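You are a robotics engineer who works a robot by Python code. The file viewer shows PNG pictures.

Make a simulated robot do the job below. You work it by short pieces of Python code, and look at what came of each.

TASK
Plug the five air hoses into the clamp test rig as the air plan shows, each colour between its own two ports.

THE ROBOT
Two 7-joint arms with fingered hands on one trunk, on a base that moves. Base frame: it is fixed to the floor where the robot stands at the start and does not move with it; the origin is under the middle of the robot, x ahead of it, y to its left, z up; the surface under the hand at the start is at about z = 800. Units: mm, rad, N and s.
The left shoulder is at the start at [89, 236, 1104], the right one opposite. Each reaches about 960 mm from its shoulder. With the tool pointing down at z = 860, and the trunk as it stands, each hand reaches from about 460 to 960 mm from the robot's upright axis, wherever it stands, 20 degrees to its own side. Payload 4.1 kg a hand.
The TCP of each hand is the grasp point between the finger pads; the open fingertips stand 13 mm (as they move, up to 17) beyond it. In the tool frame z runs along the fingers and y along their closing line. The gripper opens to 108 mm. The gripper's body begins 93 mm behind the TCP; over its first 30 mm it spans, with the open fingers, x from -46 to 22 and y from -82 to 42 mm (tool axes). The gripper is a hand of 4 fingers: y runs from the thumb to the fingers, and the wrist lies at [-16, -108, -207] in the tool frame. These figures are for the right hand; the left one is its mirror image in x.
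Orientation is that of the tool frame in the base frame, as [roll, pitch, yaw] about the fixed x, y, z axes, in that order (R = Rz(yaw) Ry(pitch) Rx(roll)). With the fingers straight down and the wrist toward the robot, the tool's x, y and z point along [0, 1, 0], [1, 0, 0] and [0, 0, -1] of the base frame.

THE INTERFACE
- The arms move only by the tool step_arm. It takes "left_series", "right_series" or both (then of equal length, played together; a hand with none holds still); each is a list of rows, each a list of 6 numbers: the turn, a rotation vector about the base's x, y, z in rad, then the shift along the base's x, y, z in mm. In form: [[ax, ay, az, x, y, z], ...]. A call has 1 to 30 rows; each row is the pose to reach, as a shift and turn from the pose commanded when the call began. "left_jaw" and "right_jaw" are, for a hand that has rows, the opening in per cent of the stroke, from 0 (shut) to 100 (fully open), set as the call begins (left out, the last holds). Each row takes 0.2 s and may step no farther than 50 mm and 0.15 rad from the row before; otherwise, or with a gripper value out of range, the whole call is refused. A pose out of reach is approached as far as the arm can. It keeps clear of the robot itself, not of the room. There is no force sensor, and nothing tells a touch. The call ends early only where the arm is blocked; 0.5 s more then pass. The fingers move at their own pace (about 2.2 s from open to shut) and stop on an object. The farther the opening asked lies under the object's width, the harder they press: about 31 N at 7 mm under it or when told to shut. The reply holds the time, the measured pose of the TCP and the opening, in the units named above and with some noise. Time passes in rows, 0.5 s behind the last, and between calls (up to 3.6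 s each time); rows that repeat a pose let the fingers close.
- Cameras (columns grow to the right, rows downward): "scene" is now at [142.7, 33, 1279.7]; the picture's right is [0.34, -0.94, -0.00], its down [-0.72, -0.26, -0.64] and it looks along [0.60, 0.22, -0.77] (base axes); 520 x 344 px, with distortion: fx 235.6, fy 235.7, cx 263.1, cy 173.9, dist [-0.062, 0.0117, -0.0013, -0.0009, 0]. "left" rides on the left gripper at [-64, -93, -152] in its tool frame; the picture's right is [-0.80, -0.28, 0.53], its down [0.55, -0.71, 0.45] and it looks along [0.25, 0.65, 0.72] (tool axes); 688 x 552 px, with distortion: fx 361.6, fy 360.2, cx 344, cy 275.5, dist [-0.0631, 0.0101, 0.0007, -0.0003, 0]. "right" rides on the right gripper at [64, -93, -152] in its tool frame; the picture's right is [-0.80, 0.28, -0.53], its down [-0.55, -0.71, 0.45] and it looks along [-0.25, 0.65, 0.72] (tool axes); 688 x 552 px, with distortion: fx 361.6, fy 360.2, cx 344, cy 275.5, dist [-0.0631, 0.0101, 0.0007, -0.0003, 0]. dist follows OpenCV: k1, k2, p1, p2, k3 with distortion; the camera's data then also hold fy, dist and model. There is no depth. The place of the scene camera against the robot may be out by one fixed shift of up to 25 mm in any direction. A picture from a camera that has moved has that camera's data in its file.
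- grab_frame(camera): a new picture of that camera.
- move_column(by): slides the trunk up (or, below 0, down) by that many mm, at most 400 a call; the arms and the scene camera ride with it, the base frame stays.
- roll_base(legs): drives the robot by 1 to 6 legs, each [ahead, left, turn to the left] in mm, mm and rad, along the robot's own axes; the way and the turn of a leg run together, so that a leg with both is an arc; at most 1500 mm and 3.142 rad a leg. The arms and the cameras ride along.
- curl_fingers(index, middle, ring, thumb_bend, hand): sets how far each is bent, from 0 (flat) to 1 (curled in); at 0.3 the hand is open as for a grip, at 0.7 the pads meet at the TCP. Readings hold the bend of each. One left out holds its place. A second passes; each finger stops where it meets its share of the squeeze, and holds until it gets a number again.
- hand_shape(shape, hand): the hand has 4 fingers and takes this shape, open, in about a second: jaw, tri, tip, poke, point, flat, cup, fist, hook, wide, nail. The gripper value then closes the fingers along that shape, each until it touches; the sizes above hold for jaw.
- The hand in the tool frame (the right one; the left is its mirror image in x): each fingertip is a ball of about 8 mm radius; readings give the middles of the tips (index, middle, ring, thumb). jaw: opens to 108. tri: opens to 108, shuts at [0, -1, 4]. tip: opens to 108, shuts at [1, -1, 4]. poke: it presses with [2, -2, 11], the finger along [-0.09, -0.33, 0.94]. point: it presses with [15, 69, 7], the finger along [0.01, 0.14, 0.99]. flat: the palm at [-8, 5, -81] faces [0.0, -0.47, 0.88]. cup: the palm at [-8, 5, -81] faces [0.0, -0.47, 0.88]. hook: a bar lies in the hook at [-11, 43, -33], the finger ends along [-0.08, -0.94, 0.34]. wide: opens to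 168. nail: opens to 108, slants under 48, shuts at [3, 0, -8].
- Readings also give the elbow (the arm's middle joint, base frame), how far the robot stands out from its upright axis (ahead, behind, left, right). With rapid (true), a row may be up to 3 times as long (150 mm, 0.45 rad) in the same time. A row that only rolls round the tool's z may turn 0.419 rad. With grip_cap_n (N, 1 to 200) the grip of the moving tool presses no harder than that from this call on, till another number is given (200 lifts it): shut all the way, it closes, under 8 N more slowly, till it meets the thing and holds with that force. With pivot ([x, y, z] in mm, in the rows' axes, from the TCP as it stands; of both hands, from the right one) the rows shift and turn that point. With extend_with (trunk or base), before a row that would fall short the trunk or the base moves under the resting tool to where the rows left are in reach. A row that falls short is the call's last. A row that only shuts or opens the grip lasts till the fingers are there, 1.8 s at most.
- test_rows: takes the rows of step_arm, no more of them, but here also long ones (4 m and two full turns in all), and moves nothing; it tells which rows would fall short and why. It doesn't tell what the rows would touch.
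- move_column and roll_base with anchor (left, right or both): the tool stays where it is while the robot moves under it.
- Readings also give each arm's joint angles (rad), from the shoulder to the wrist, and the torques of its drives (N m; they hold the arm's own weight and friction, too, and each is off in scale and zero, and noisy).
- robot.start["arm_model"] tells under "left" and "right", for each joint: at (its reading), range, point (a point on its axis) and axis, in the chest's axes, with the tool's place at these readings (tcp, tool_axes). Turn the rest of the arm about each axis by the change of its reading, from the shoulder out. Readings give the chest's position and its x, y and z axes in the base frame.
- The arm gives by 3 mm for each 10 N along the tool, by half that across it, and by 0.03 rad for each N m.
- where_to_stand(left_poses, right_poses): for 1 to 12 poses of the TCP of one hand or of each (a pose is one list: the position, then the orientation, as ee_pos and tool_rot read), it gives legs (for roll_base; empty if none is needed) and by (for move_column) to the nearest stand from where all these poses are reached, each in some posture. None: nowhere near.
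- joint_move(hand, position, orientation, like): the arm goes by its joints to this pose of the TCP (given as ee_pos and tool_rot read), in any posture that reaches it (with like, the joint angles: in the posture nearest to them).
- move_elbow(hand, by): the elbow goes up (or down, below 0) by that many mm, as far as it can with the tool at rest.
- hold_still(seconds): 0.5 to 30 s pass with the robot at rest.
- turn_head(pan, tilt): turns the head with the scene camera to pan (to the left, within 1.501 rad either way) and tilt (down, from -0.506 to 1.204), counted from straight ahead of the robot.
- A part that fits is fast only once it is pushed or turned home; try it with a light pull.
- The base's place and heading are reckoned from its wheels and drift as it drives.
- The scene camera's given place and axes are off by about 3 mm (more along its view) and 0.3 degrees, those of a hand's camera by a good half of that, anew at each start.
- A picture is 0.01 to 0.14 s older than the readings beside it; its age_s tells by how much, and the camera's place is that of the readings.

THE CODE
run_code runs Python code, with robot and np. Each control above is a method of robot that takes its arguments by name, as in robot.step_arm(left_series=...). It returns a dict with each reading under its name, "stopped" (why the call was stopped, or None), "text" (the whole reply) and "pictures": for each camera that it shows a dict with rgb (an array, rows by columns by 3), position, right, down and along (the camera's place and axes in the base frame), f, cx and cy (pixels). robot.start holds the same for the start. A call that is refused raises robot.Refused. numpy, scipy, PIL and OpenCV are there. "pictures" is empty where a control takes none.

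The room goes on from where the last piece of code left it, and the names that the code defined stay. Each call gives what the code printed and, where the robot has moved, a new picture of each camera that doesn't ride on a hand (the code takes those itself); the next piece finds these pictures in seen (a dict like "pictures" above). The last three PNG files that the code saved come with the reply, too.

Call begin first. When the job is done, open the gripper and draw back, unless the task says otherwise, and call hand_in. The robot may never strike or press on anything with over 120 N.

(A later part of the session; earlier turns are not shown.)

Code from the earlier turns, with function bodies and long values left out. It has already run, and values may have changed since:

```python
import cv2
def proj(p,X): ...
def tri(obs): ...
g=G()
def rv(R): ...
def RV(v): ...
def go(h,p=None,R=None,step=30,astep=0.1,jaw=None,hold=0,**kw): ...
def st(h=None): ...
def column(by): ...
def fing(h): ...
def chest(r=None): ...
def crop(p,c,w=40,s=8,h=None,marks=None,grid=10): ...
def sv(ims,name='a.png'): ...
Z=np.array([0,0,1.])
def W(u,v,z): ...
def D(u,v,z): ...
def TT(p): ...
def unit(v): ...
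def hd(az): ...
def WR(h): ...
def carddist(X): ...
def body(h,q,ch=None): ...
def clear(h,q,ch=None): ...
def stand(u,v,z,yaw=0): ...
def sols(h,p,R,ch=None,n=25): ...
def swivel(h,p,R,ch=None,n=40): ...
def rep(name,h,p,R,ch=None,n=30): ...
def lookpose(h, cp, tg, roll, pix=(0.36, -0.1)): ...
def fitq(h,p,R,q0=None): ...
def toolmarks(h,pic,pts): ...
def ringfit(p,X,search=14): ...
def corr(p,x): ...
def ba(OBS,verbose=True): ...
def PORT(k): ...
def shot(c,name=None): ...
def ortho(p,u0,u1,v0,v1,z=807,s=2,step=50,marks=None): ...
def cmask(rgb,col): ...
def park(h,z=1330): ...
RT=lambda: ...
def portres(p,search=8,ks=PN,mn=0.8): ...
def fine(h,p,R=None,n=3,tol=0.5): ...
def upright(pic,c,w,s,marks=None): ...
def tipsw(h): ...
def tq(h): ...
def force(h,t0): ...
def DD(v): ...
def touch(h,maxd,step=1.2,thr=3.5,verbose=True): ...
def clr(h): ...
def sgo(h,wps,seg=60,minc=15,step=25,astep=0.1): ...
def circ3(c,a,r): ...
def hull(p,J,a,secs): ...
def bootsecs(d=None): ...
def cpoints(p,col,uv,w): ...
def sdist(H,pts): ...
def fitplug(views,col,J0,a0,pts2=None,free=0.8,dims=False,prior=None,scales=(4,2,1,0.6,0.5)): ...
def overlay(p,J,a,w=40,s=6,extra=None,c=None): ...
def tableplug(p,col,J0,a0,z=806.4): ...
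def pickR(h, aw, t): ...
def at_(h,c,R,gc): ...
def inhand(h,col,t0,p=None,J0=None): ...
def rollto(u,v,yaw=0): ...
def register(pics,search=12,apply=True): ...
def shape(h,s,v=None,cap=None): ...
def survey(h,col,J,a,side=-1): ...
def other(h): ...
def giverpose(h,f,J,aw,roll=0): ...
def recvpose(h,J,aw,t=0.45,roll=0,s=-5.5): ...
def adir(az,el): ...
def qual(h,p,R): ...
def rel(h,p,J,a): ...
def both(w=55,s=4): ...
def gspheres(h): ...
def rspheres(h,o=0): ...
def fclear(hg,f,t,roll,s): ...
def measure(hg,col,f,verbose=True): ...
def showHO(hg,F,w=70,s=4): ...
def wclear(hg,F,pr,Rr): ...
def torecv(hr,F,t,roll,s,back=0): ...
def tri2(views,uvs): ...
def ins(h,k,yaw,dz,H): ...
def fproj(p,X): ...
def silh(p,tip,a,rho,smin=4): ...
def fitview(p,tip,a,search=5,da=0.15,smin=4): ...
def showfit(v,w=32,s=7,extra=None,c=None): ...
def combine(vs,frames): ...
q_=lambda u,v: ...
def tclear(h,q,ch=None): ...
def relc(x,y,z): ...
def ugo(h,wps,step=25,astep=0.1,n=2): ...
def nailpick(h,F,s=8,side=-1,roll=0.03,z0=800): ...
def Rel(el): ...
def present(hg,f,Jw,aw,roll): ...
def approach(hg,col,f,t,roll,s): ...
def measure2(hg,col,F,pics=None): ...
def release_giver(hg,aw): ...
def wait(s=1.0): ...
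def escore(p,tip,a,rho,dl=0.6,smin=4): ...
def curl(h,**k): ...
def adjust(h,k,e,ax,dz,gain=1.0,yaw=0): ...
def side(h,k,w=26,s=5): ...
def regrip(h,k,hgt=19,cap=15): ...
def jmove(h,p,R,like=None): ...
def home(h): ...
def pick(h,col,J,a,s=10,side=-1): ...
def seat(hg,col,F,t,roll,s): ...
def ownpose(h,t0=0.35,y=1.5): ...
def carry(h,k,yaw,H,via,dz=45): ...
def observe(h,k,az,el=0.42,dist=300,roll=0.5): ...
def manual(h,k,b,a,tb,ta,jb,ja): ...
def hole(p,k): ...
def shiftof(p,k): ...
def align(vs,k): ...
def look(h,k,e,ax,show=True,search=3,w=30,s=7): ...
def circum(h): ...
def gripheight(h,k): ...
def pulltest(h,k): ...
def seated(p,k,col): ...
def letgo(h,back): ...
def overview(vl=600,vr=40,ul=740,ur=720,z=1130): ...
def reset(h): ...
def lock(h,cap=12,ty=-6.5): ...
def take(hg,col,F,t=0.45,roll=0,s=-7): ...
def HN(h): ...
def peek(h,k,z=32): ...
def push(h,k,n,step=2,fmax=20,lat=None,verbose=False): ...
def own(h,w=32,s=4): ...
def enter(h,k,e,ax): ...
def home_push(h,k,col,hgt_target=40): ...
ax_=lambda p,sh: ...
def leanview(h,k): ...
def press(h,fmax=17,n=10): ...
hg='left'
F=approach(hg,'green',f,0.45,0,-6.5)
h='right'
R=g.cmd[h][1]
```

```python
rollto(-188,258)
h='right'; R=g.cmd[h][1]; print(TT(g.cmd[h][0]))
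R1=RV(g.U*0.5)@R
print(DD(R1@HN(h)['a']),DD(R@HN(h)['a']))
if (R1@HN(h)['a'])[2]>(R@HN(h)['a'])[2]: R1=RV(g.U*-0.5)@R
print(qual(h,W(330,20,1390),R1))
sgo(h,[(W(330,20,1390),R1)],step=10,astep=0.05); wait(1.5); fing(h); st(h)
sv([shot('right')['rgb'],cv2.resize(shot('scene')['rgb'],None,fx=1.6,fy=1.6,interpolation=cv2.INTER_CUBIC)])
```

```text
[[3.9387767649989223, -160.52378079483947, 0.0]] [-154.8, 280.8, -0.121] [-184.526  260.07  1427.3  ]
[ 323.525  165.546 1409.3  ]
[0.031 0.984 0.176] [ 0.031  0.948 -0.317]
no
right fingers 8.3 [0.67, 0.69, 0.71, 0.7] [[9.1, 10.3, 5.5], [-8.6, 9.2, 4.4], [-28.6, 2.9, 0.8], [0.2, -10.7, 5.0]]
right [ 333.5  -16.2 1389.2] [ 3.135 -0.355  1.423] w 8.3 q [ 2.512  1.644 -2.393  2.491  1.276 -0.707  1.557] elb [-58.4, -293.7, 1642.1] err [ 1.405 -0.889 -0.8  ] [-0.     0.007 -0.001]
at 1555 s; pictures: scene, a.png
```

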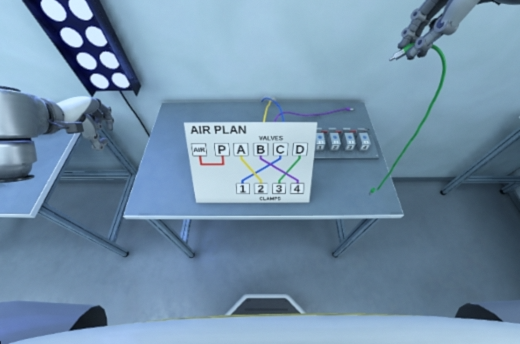

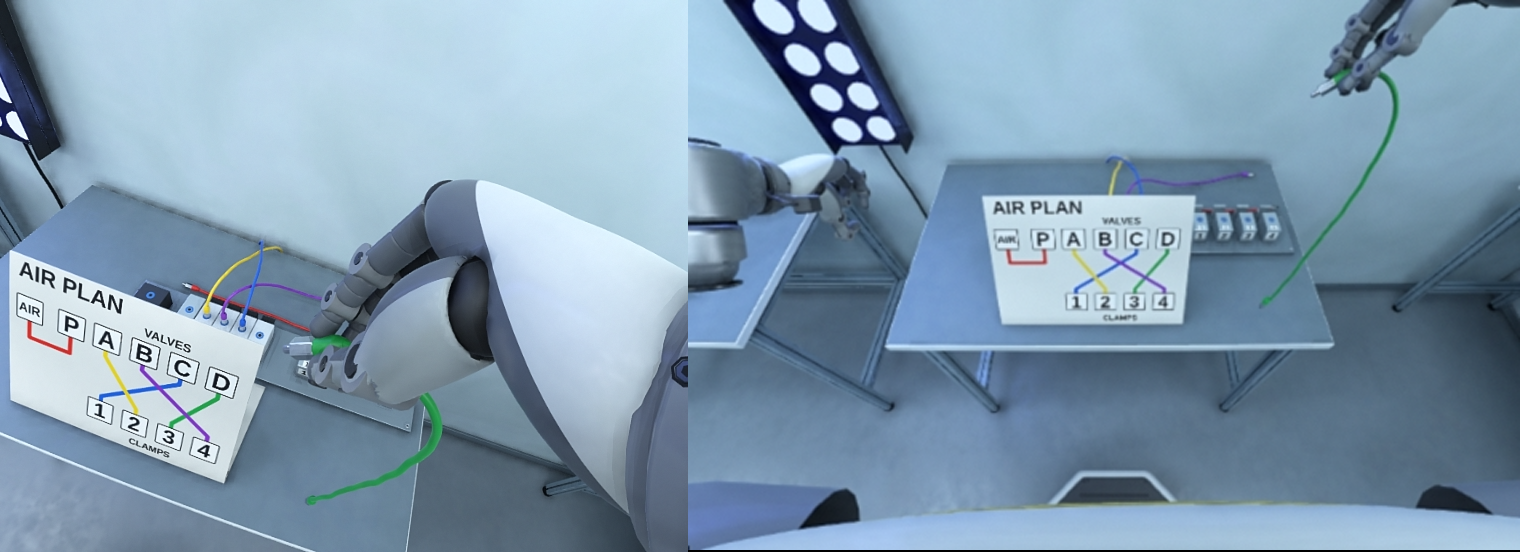

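```python
b=shot('right'); s_=shot('scene')
X,r_=tri([(b,(310,501)),(s_,(361,189))]); print(TT(X),r_)
if X[2]>900:
    rollto(192,258); wait(1.5); fing('right'); st()
    sv([shot('right')['rgb'],shot('left')['rgb']])
```

```text
[320.789 -50.608 941.554] [array([4.4, 8.8]), array([-3.5, -2.4])]
[[380.03717675129866, 2.3299075369304654, 0.0]] [223.9, 239.5, -0.125] [ 196.523  260.412 1425.4  ]
right fingers 8.4 [0.67, 0.69, 0.71, 0.7] [[9.1, 10.3, 5.5], [-8.6, 9.2, 4.4], [-28.6, 2.9, 0.8], [0.2, -10.7, 5.0]]
left [ 794.3  573.2 1165.7] [3.04 0.   1.45] w 25.6 q [ 0.977  1.754 -1.552  2.354  0.34  -0.709  1.564] elb [451.4, 823.4, 1503.8] err [-0.1  0.   0.1] [-0.     0.     0.002]
right [ 713.   -59.7 1388.8] [ 3.129 -0.354  1.424] w 8.4 q [ 2.51   1.646 -2.393  2.492  1.265 -0.707  1.56 ] elb [318.5, -336.9, 1641.3] err [-0.2  0.   0.1] [0. 0. 0.]
at 1566 s; pictures: scene, a.png
```

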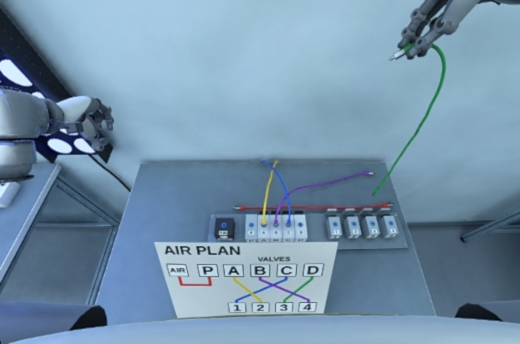

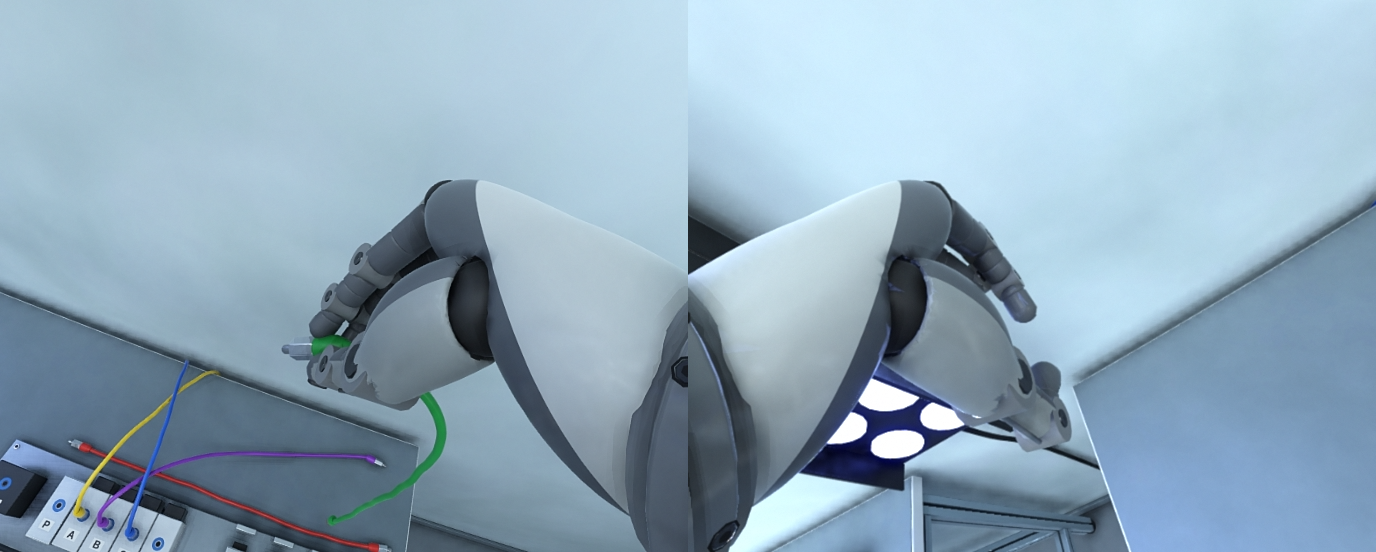

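```python
h='right'; k='D'
column(-70)
p,R=ins(h,k,2.3,40,HN(h)); R0=g.cmd[h][1]; w=rv(R@R0.T); g.w=w; g.R0=R0
sgo(h,[(W(685,-70,1260),RV(w*0.25)@R0)],step=10,astep=0.05); wait(1); s1=shot('scene'); st(h)
sgo(h,[(W(675,10,1170),RV(w*0.42)@R0)],step=8,astep=0.05); wait(1); fing(h); st(h); b=shot('right'); register([b],apply=False)
sv([cv2.resize(s1['rgb'],None,fx=1.6,fy=1.6,interpolation=cv2.INTER_CUBIC),b['rgb']])
```

```text
right [ 675.4 -148.8 1257.6] [ 2.952 -0.203  2.025] w 8.1 q [ 2.309  1.96  -2.302  2.391  1.775 -0.559  0.241] elb [245.3, -369.3, 1483.1] err [ 1.189 -2.792 -2.4  ] [0.001 0.004 0.   ]
right fingers 8.0 [0.66, 0.7, 0.71, 0.7] [[9.3, 10.6, 5.2], [-9.0, 7.7, 4.1], [-28.6, 2.9, 0.8], [0.9, -11.0, 4.0]]
right [ 674.2  -66.6 1168.4] [ 2.893 -0.051  2.411] w 8.0 q [ 1.799  1.724 -2.121  2.478  1.433 -0.19   0.129] elb [327.7, -368.3, 1493.1] err [ 0.612 -1.212 -1.6  ] [-0.    -0.001  0.004]
['P', 'D', '1']
shift [-2.877  3.155  0.148] turn -0.002617539492229063 rms px 0.21885107595844558
at 1581 s; pictures: scene, a.png
```

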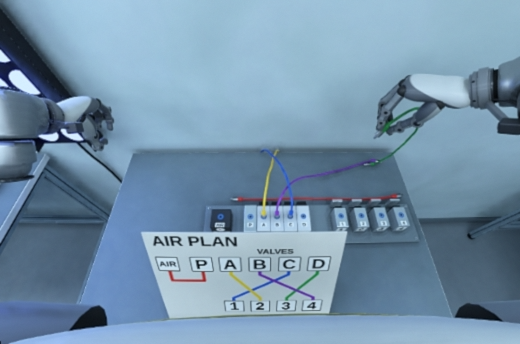

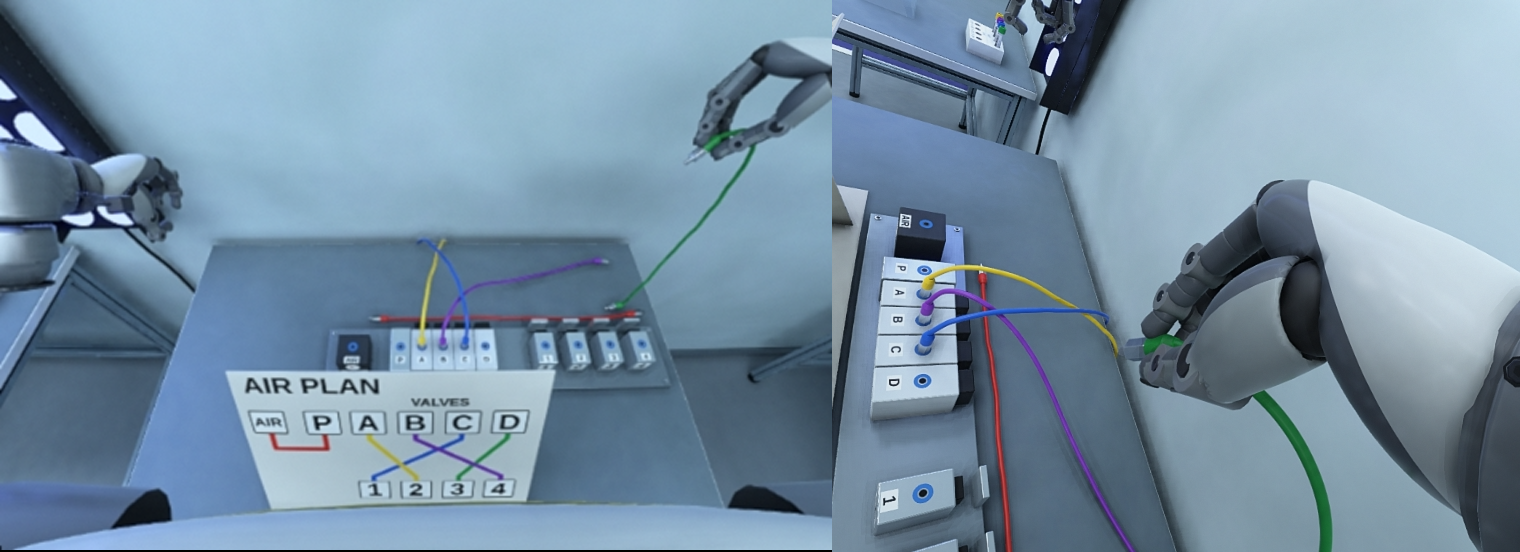

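```python
o='left'; c=W(740,30,900); p,R=lookpose(o,c+adir(1.75,0.45)*520,c,0.3,pix=(0.45,-0.1)); print(np.round(TT(p)),qual(o,p,R))
print(sgo(o,[(p,R)],step=20)); wait(1); a=shot(o); s1=shot('scene')
sv([a['rgb'],crop(s1,(390,140),60,4)]); st(o)
```

```text
[ 772.  358. 1055.] m 0.19 clr [148. 102.] q [ 0.79  1.09 -1.26  1.8  -0.38  0.3   1.3 ]
True
left [ 810.2  271.  1053.6] [ 2.59 -0.13  0.17] w 25.6 q [ 0.817  1.112 -1.304  1.831 -0.309  0.264  1.241] elb [587.8, 737.9, 1257.5] err [-0.485  1.678 -1.564] [0.005 0.002 0.003]
at 1592 s; pictures: scene, a.png
```

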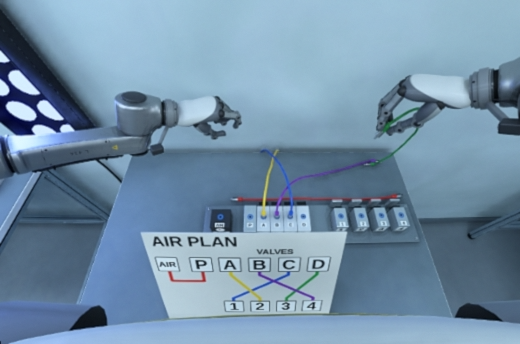

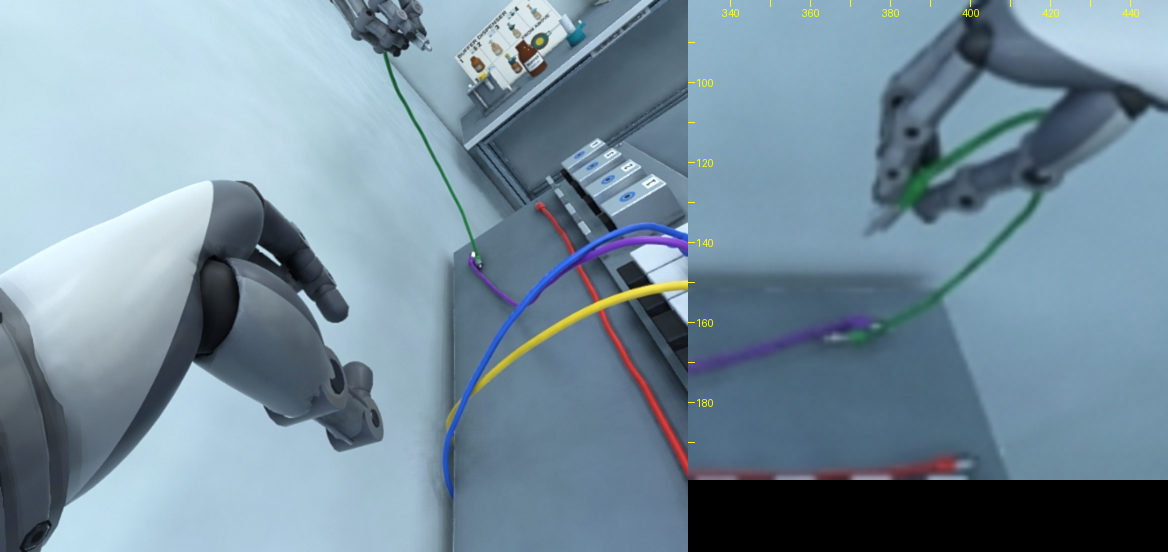

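```python
h='right'; w,R0=g.w,g.R0
go('left',g.cmd['left'][0]+D(-10,70,20))
sgo(h,[(W(640,-30,1215),RV(w*0.42)@R0)],step=8,astep=0.05); wait(1.5); ims=[shot('left')['rgb'][:400,300:]]
sgo(h,[(W(635,50,1160),RV(w*0.55)@R0)],step=8,astep=0.05); wait(1); ims.append(shot('left')['rgb'][:400,300:])
sgo(h,[(W(630,90,1110),RV(w*0.66)@R0)],step=8,astep=0.05); wait(1); ims.append(shot('left')['rgb'][:400,300:])
fing(h); st(h); sv(ims+[crop(shot('scene'),(350,150),66,3)])
```

```text
right fingers 7.8 [0.66, 0.7, 0.71, 0.7] [[9.3, 10.6, 5.2], [-9.0, 7.7, 4.1], [-28.6, 2.9, 0.8], [0.4, -9.5, 4.3]]
right [ 638.3   17.7 1109. ] [2.916 0.163 2.938] w 7.8 q [ 1.993  1.344 -2.386  2.505  2.096  0.051 -0.897] elb [450.6, -309.2, 1544.6] err [ 0.097 -1.605 -1.   ] [0.001 0.005 0.   ]
at 1607 s; pictures: scene, a.png
```

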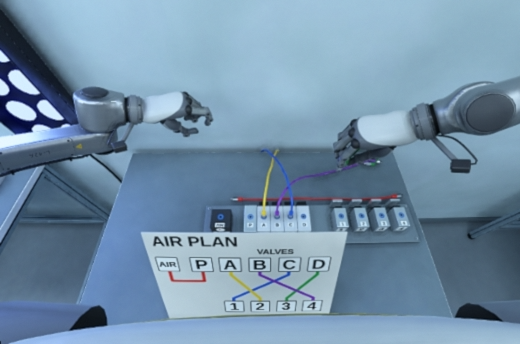

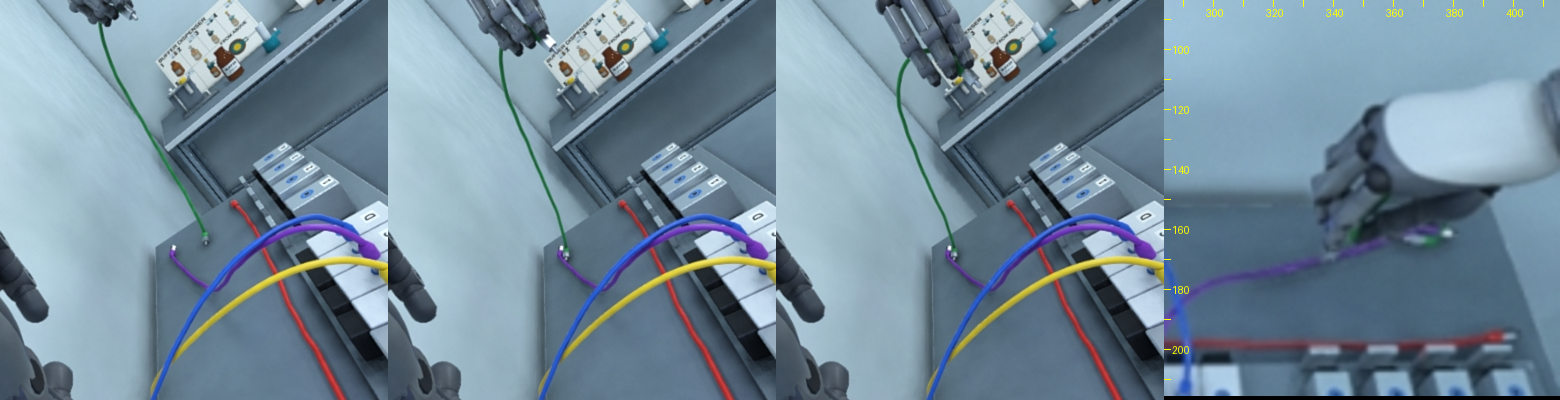

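```python
h='right'; k='D'
carry(h,k,2.3,HN(h),[(W(625,125,1030),0.6)],dz=40)
print(observe(h,k,1.1,0.5,310,0.7)); peek(h,k,45); register([g.pa,g.pb],apply=False)
```

```text
right fingers 7.7 [0.66, 0.7, 0.71, 0.7] [[9.3, 10.6, 5.2], [-9.0, 7.7, 4.1], [-28.6, 2.9, 0.8], [0.4, -9.5, 4.3]]
right [624.5  77.7 937.5] [-3.138  0.39  -2.525] w 7.7 q [ 1.667  0.827 -2.388  2.269  1.854  0.108 -1.421] elb [604.1, -209.0, 1439.5] err [ 1.442 -1.062 -1.503] [-0.004 -0.001  0.003]
carry True [ 64. 221.]
[729. 209. 977.] m 0.74 clr [128.  62.] q [ 0.94  0.62 -1.4   1.31 -0.52  0.91  0.77]
observe True [128.  64.]
True
['C', 'D', 'D']
shift [-2.981  2.664  0.667] turn -0.003875514175154069 rms px 0.1667273392473669
at 1620 s; pictures: scene, a.png, b.png
```

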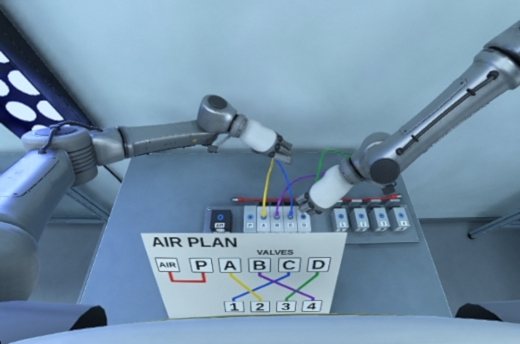

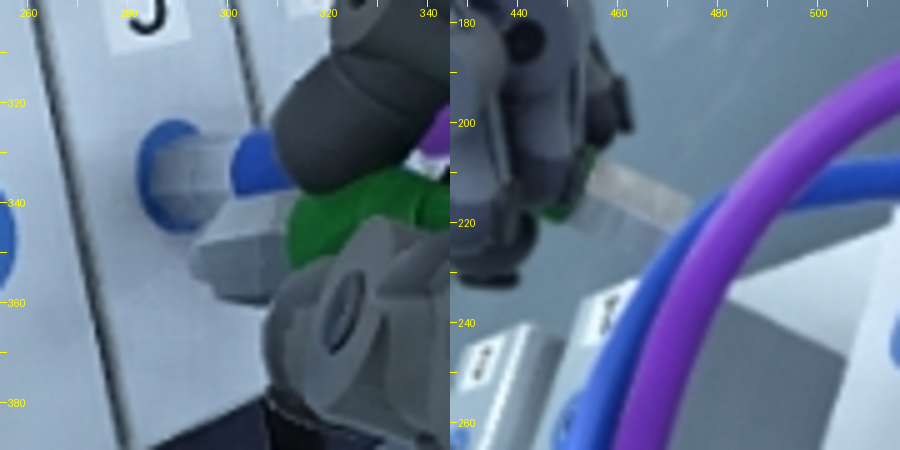

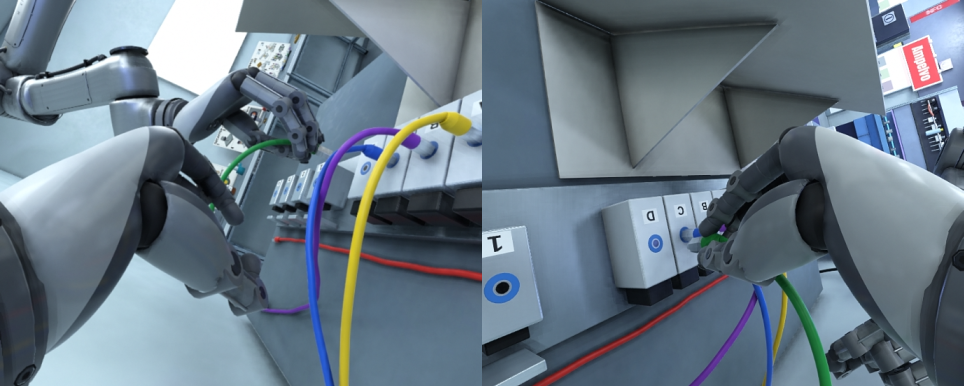

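```python
register([g.pa,g.pb])
go(h,g.cmd[h][0]-Z*18,step=5)
o='left'; c=PORT(k)+Z*15; p,R=lookpose(o,c+adir(1.0,0.45)*325,c,0.7,pix=(0.45,-0.1)); print(np.round(TT(p)),qual(o,p,R))
print(sgo(o,[(p,R)],step=10)); wait(1.2); print(clr(o)); peek(h,k,30)
```

```text
['C', 'D', 'D']
shift [-2.981  2.664  0.667] turn -0.003875514175154069 rms px 0.1667273392473669
[744. 212. 978.] m 0.89 clr [117.  25.] q [ 0.96  0.56 -1.38  1.15 -0.49  1.12  0.7 ]
True
[119.  28.]
at 1626 s; pictures: scene, a.png, b.png
```

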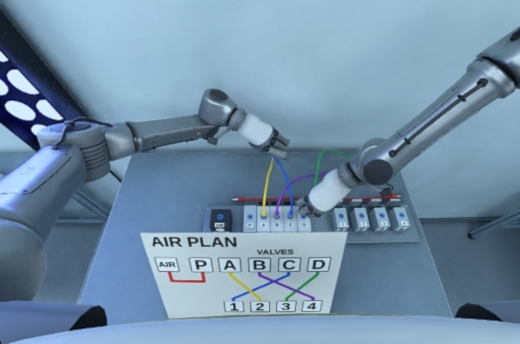

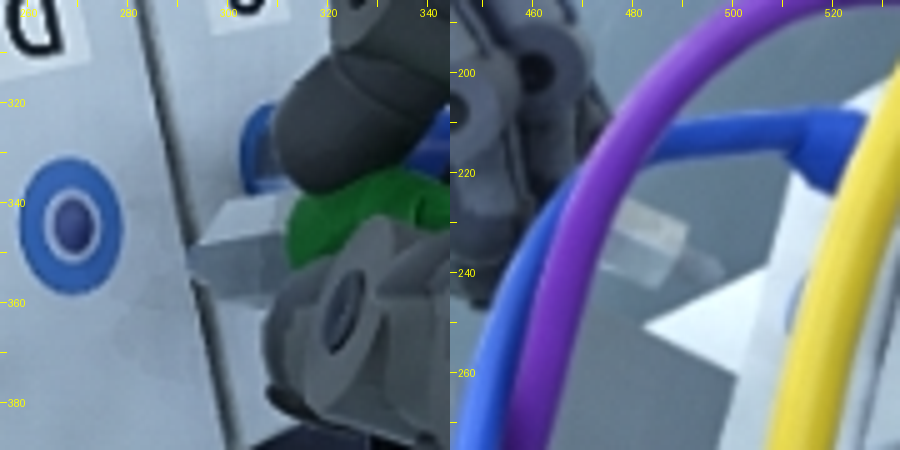

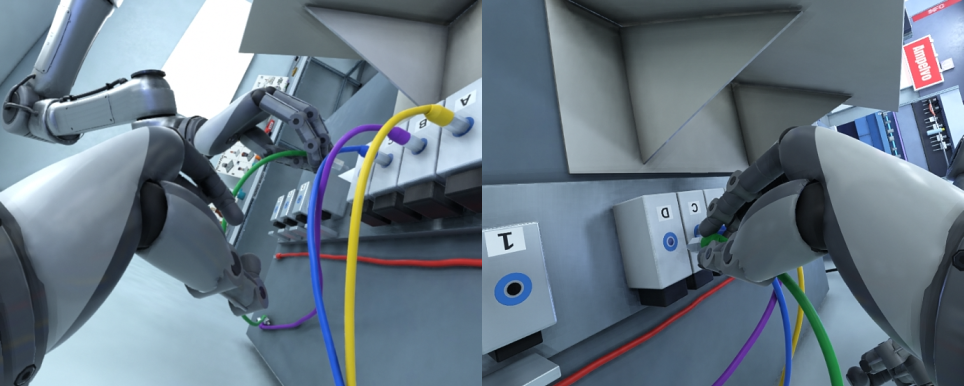

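```python
b,a=g.pb,g.pa
for tb,ta,jb,ja in [((293,353),(498,239),(319,345),(468,229))]:
    tp,r1=tri([(b,tb),(a,ta)]); Jp,r2=tri([(b,jb),(a,ja)]); ax=unit(tp-Jp); print(DD(tp-PORT(k)),r1,r2,DD(ax),np.linalg.norm(tp-Jp))
    pt,Rt=b['tool']; print(Rt.T@(tp-pt),Rt.T@(Jp-pt),Rt.T@ax)
sv([overlay(b,Jp,ax,30,7),overlay(a,Jp,ax,30,7)])
```

```text
[ 5.414 -0.342 20.228] [array([ 1. , -3.5]), array([-0.6,  2.5])] [array([ 0. , -0.1]), array([-0. ,  0.1])] [ 0.072  0.236 -0.969] 25.86775006174548
[ 8.026  6.535 35.721] [ 3.632  3.158 10.454] [0.17  0.131 0.977]
at 1626 s; pictures: a.png
```

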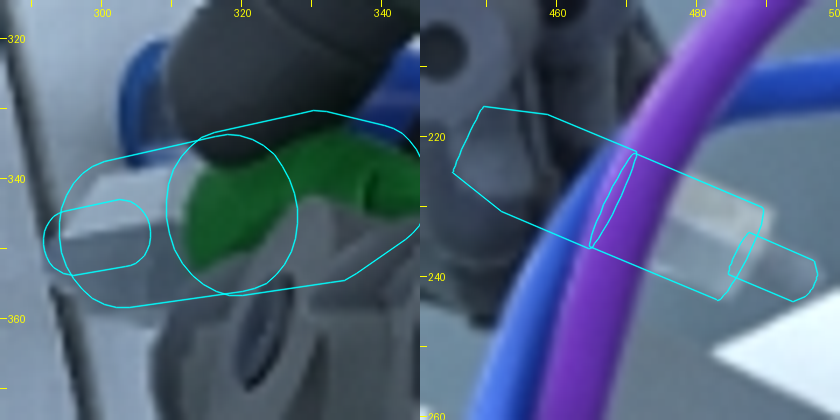

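```python
e=tp-PORT(k); ax=unit(D(0.06,0.22,-0.97))
e,ax=adjust(h,k,e,ax,15,0.9)
o='left'; c=PORT(k)+Z*15; p,R=lookpose(o,c+adir(1.12,0.5)*310,c,0.7,pix=(0.45,-0.1)); print(sgo(o,[(p,R)],step=10)); wait(1.2); print(clr(o),clr(h)); peek(h,k,22); st(h)
```

```text
True
[129.  71.] [ 79. 186.]
right [619.5  86.5 914. ] [-3.033  0.212 -2.496] w 7.6 q [ 1.798  0.553 -2.475  2.206  2.147  0.129 -1.429] elb [647.9, -105.3, 1460.3] err [-1.082 -0.27  -2.542] [ 0.001  0.006 -0.   ]
at 1631 s; pictures: scene, a.png, b.png
```

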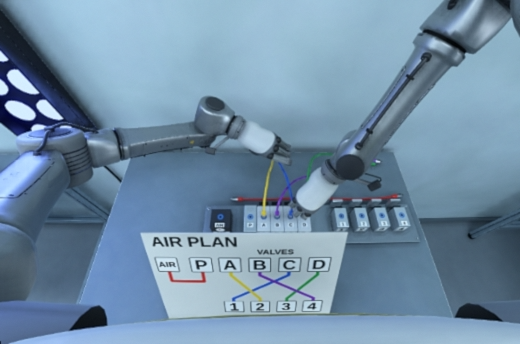

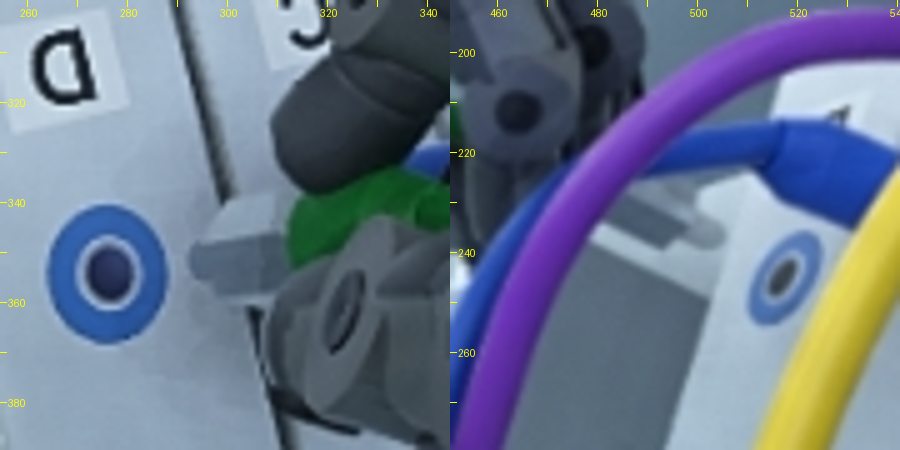

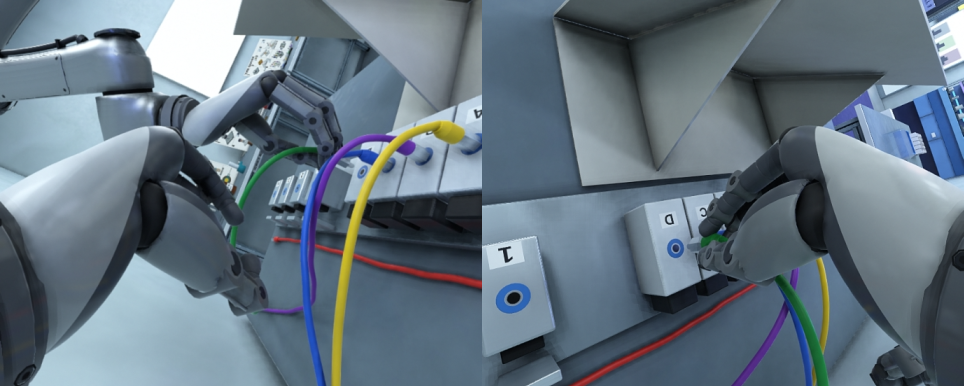

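```python
e,ax=manual(h,k,g.pb,g.pa,(293,352),(505,238),(319,346),(476,226)); sv([showfit(v,30,7,extra=[proj(v['p'],PORT(k)-v['sh'])[0]]) for v in g.vs])
```

```text
[-0.424  3.246 15.865] [array([-0.1,  0.8]), array([ 0.2, -0.6])] [-0.003  0.034 -0.999] 26.080409114894277
tip-hole [ 0.64  2.48 14.24] axis [ 0.072  0.651 -0.756] res 0.07 cond 0.27 scores [0.46, 0.7] [['D'], ['D']]
at 1631 s; pictures: a.png
```

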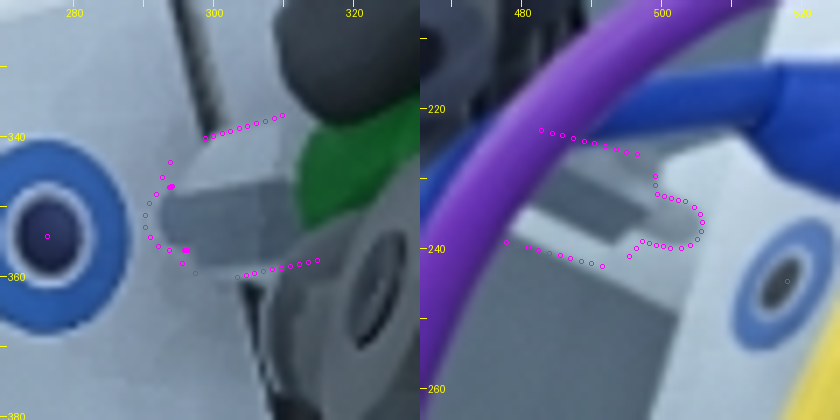

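```python
e=D(0,2.8,15); ax=-Z
e,ax=adjust(h,k,e,ax,5,0)
def marks2(h,k,w=24,s=9):
    b=shot(h); a=shot(other(h)); g.pb,g.pa=b,a; out=[]
    for p in (b,a):
        sh=shiftof(p,k)[0]; m=proj(p,[PORT(k)-sh+Z*z for z in range(0,35,5)]); out.append(crop(p,m[2],w,s,marks=m))
    return out
sv(marks2(h,k))
```

```text
at 1633 s; pictures: scene, a.png
```

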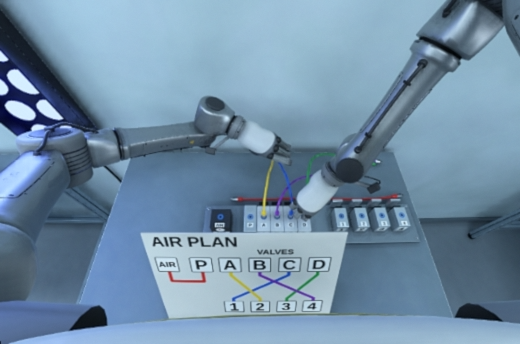

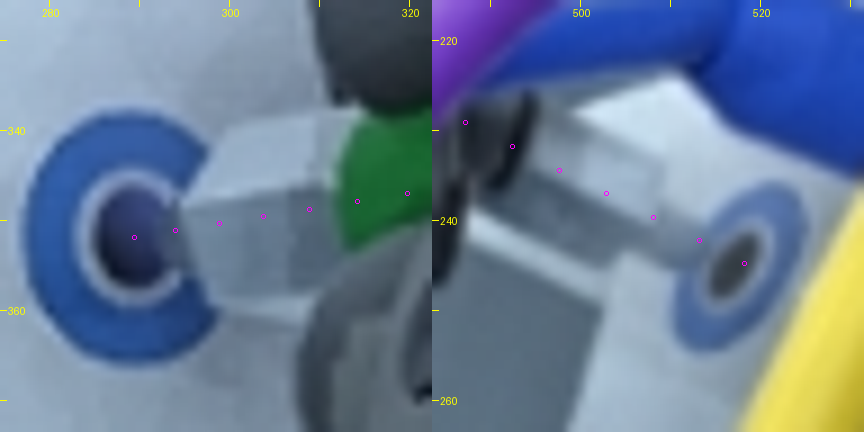

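```python
g.t0=None; ims=push(h,k,8,2,fmax=7.5); fing(h); sv(marks2(h,k)); print(DD(force(h,g.t0)))
```

```text
(z,F) [(902.7, -0.0), (901.1, -1.1), (900.9, 0.1), (896.8, 1.4), (896.6, 3.4), (896.6, 4.7), (892.1, 2.2), (891.2, 5.1)]
right fingers 5.5 [0.67, 0.67, 0.71, 0.7] [[9.6, 10.2, 5.2], [-8.8, 10.5, 6.3], [-27.9, 2.1, 0.4], [0.8, -9.1, 4.4]]
[ 0.634 -0.567  5.127]
at 1642 s; pictures: scene, a.png
```

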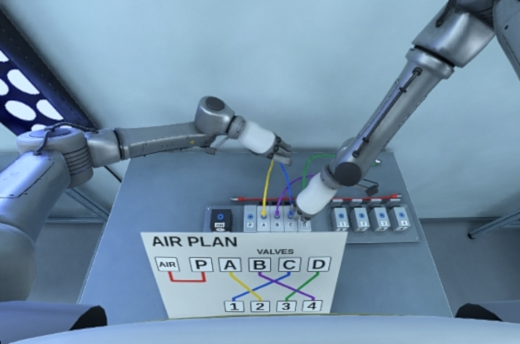

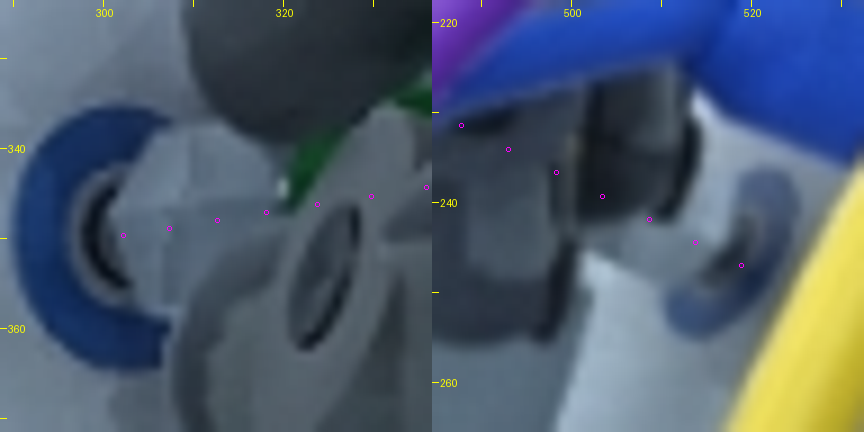

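```python
ims=home_push(h,k,'green'); sv(ims); sv(marks2(h,k,30,7),'b.png')
```

```text
right fingers 15.7 [0.64, 0.66, 0.71, 0.68] [[9.2, 15.8, 4.2], [-10.5, 13.2, 4.3], [-27.9, 2.1, 0.4], [-0.3, -14.3, 3.6]]
grip height 25.3 centre [0.277 2.795]
right fingers 1.1 [0.7, 0.7, 0.71, 0.7] [[8.0, 5.9, 4.5], [-9.8, 8.1, 2.6], [-27.9, 2.1, 0.4], [1.4, -7.6, 3.4]]
(dz,F) [(1.1, 2.7), (0.1, 6.3), (1.0, 9.1), (1.6, 11.3), (1.5, 7.6), (0.7, 13.2), (2.4, 11.2), (0.6, 11.3), (1.6, 11.3), (1.9, 15.5), (0.1, 18.5)]
right fingers 6.3 [0.7, 0.73, 0.72, 0.69] [[8.8, 7.1, 3.7], [-9.7, 1.7, -1.0], [-28.1, 1.0, -0.7], [0.1, -13.5, 4.3]]
at 1661 s; pictures: scene, a.png, b.png
```

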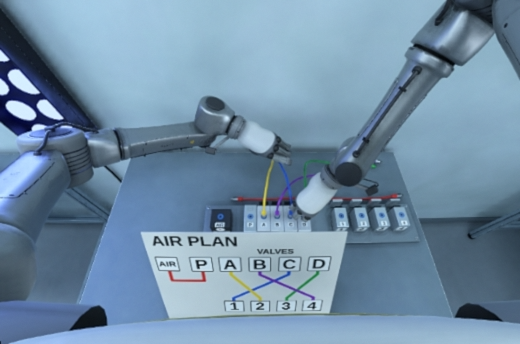

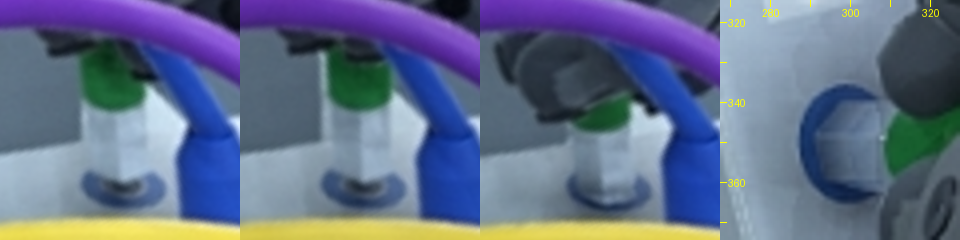

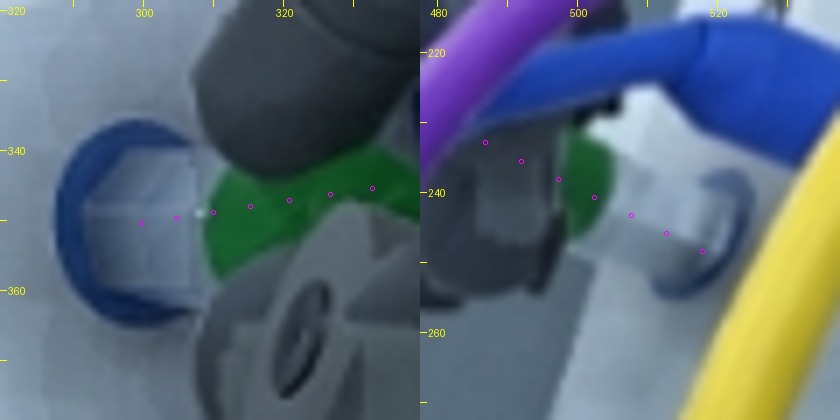

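```python
def finish(h,k,col,back):
    go(h,g.cmd[h][0]+Z*8,step=3); wait(0.6); print('unloaded',force(h,g.t0))
    regrip(h,k); g.t0=tq(h); i1=side(h,k,30,4); i2=pulltest(h,k)
    letgo(h,back); wait(1); p=shot(other(h)); print('seated',seated(p,k,col))
    sv([i1,i2,upright(p,PORT(k)+Z*16,30,4),cv2.resize(p['rgb'],None,fx=.7,fy=.7,interpolation=cv2.INTER_AREA)])
finish(h,k,'green',D(0,-130,0))
```

```text
unloaded [ 0.682 -2.043  1.433]
move [  0.304  -0.175 -11.01 ] ['1']
right jaw 3.6 [0.67, 0.7, 0.71, 0.68] [[8.9, 10.2, 5.5], [-10.6, 5.9, 3.8], [-27.2, 1.8, 0.0], [0.8, -10.2, 1.7]]
pull [-3.0, -5.1, -9.3]
seated (16.6, 58)
at 1688 s; pictures: scene, a.png
```

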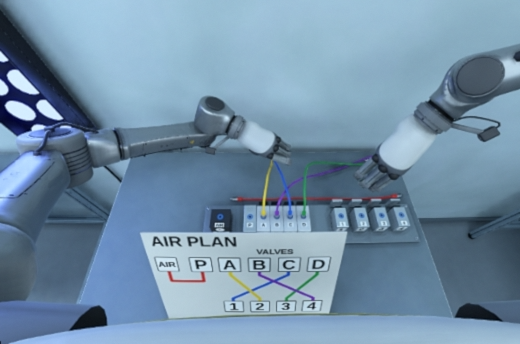

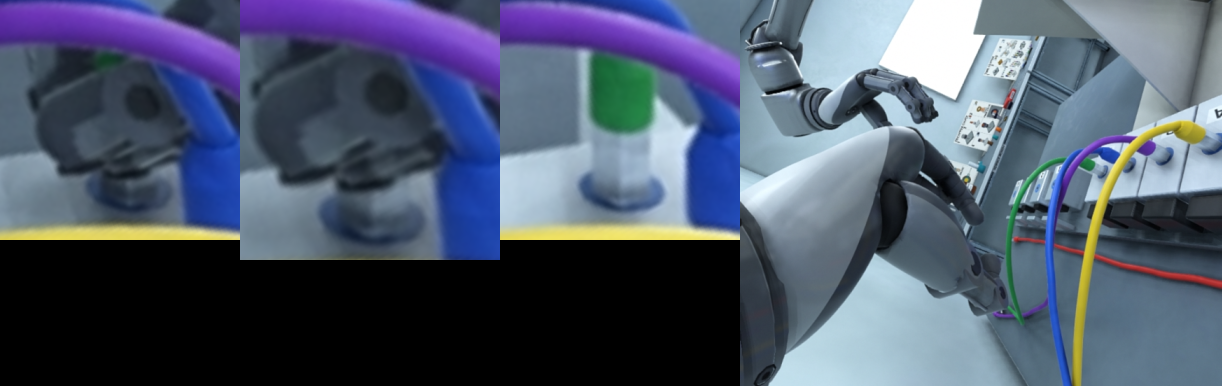

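```python
g.done.append('D')
for h,v_ in (('left',520),('right',-60)):
    p0=g.cmd[h][0]; t_=TT(p0)
    print(sgo(h,[(W(t_[0]-10,t_[1]+(-0 if h=='right' else 30),1130),None),(W(680,v_,1160),None)]))
    reset(h)
for h in ('left','right'): go(h,g.cmd[h][0]+Z*70)
rollto(192,115)
a,b=overview(380,-160,740,720,1130)
sv([a['rgb'],b['rgb']]); sv(ortho(b,560,930,-280,320,s=2.5),'b.png')
```

```text
True
left [ 787.6  575.  1089.9] [3.044 0.003 1.446] w 25.6 q [ 0.935  1.766 -1.522  2.365  0.33  -0.7    1.566] elb [445.4, 824.6, 1433.9] err [-0.171  0.779  0.4  ] [-0.003  0.003 -0.004]
True
right [ 691.7 -221.5 1085.1] [3.045 0.001 1.447] w 38.7 q [ 0.977  1.742 -1.581  2.354  0.3   -0.714  1.592] elb [301.9, -382.6, 1433.0] err [ 0.238 -0.367 -0.1  ] [-0.001  0.004 -0.003]
[[-3.072684659433808, -141.24162587803394, 0.0]] [204.8, 97.3, -0.125] [ 195.664  113.926 1355.8  ]
['AIR', 'P', '2', '3', '4']
shift [-0.605 -4.18   0.026] turn 0.0022406361631295904 rms px 0.3985643629861865
left [ 779.8  296.3 1130.4] [-2.841  0.001  1.449] w 25.6 q [ 1.295  1.367 -1.372  2.295  1.204 -1.234  1.3  ] elb [568.3, 612.7, 1417.7] err [ 0.426 -0.609  0.4  ] [-0.001  0.001 -0.001]
right [ 694.8 -237.4 1128.5] [-2.842  0.002  1.451] w 38.7 q [ 1.342  1.414 -1.452  2.356  1.187 -1.196  1.333] elb [418.7, -493.9, 1427.5] err [ 0.195 -0.63  -1.5  ] [-0.002 -0.     0.001]
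at 1726 s; pictures: scene, a.png, b.png
```

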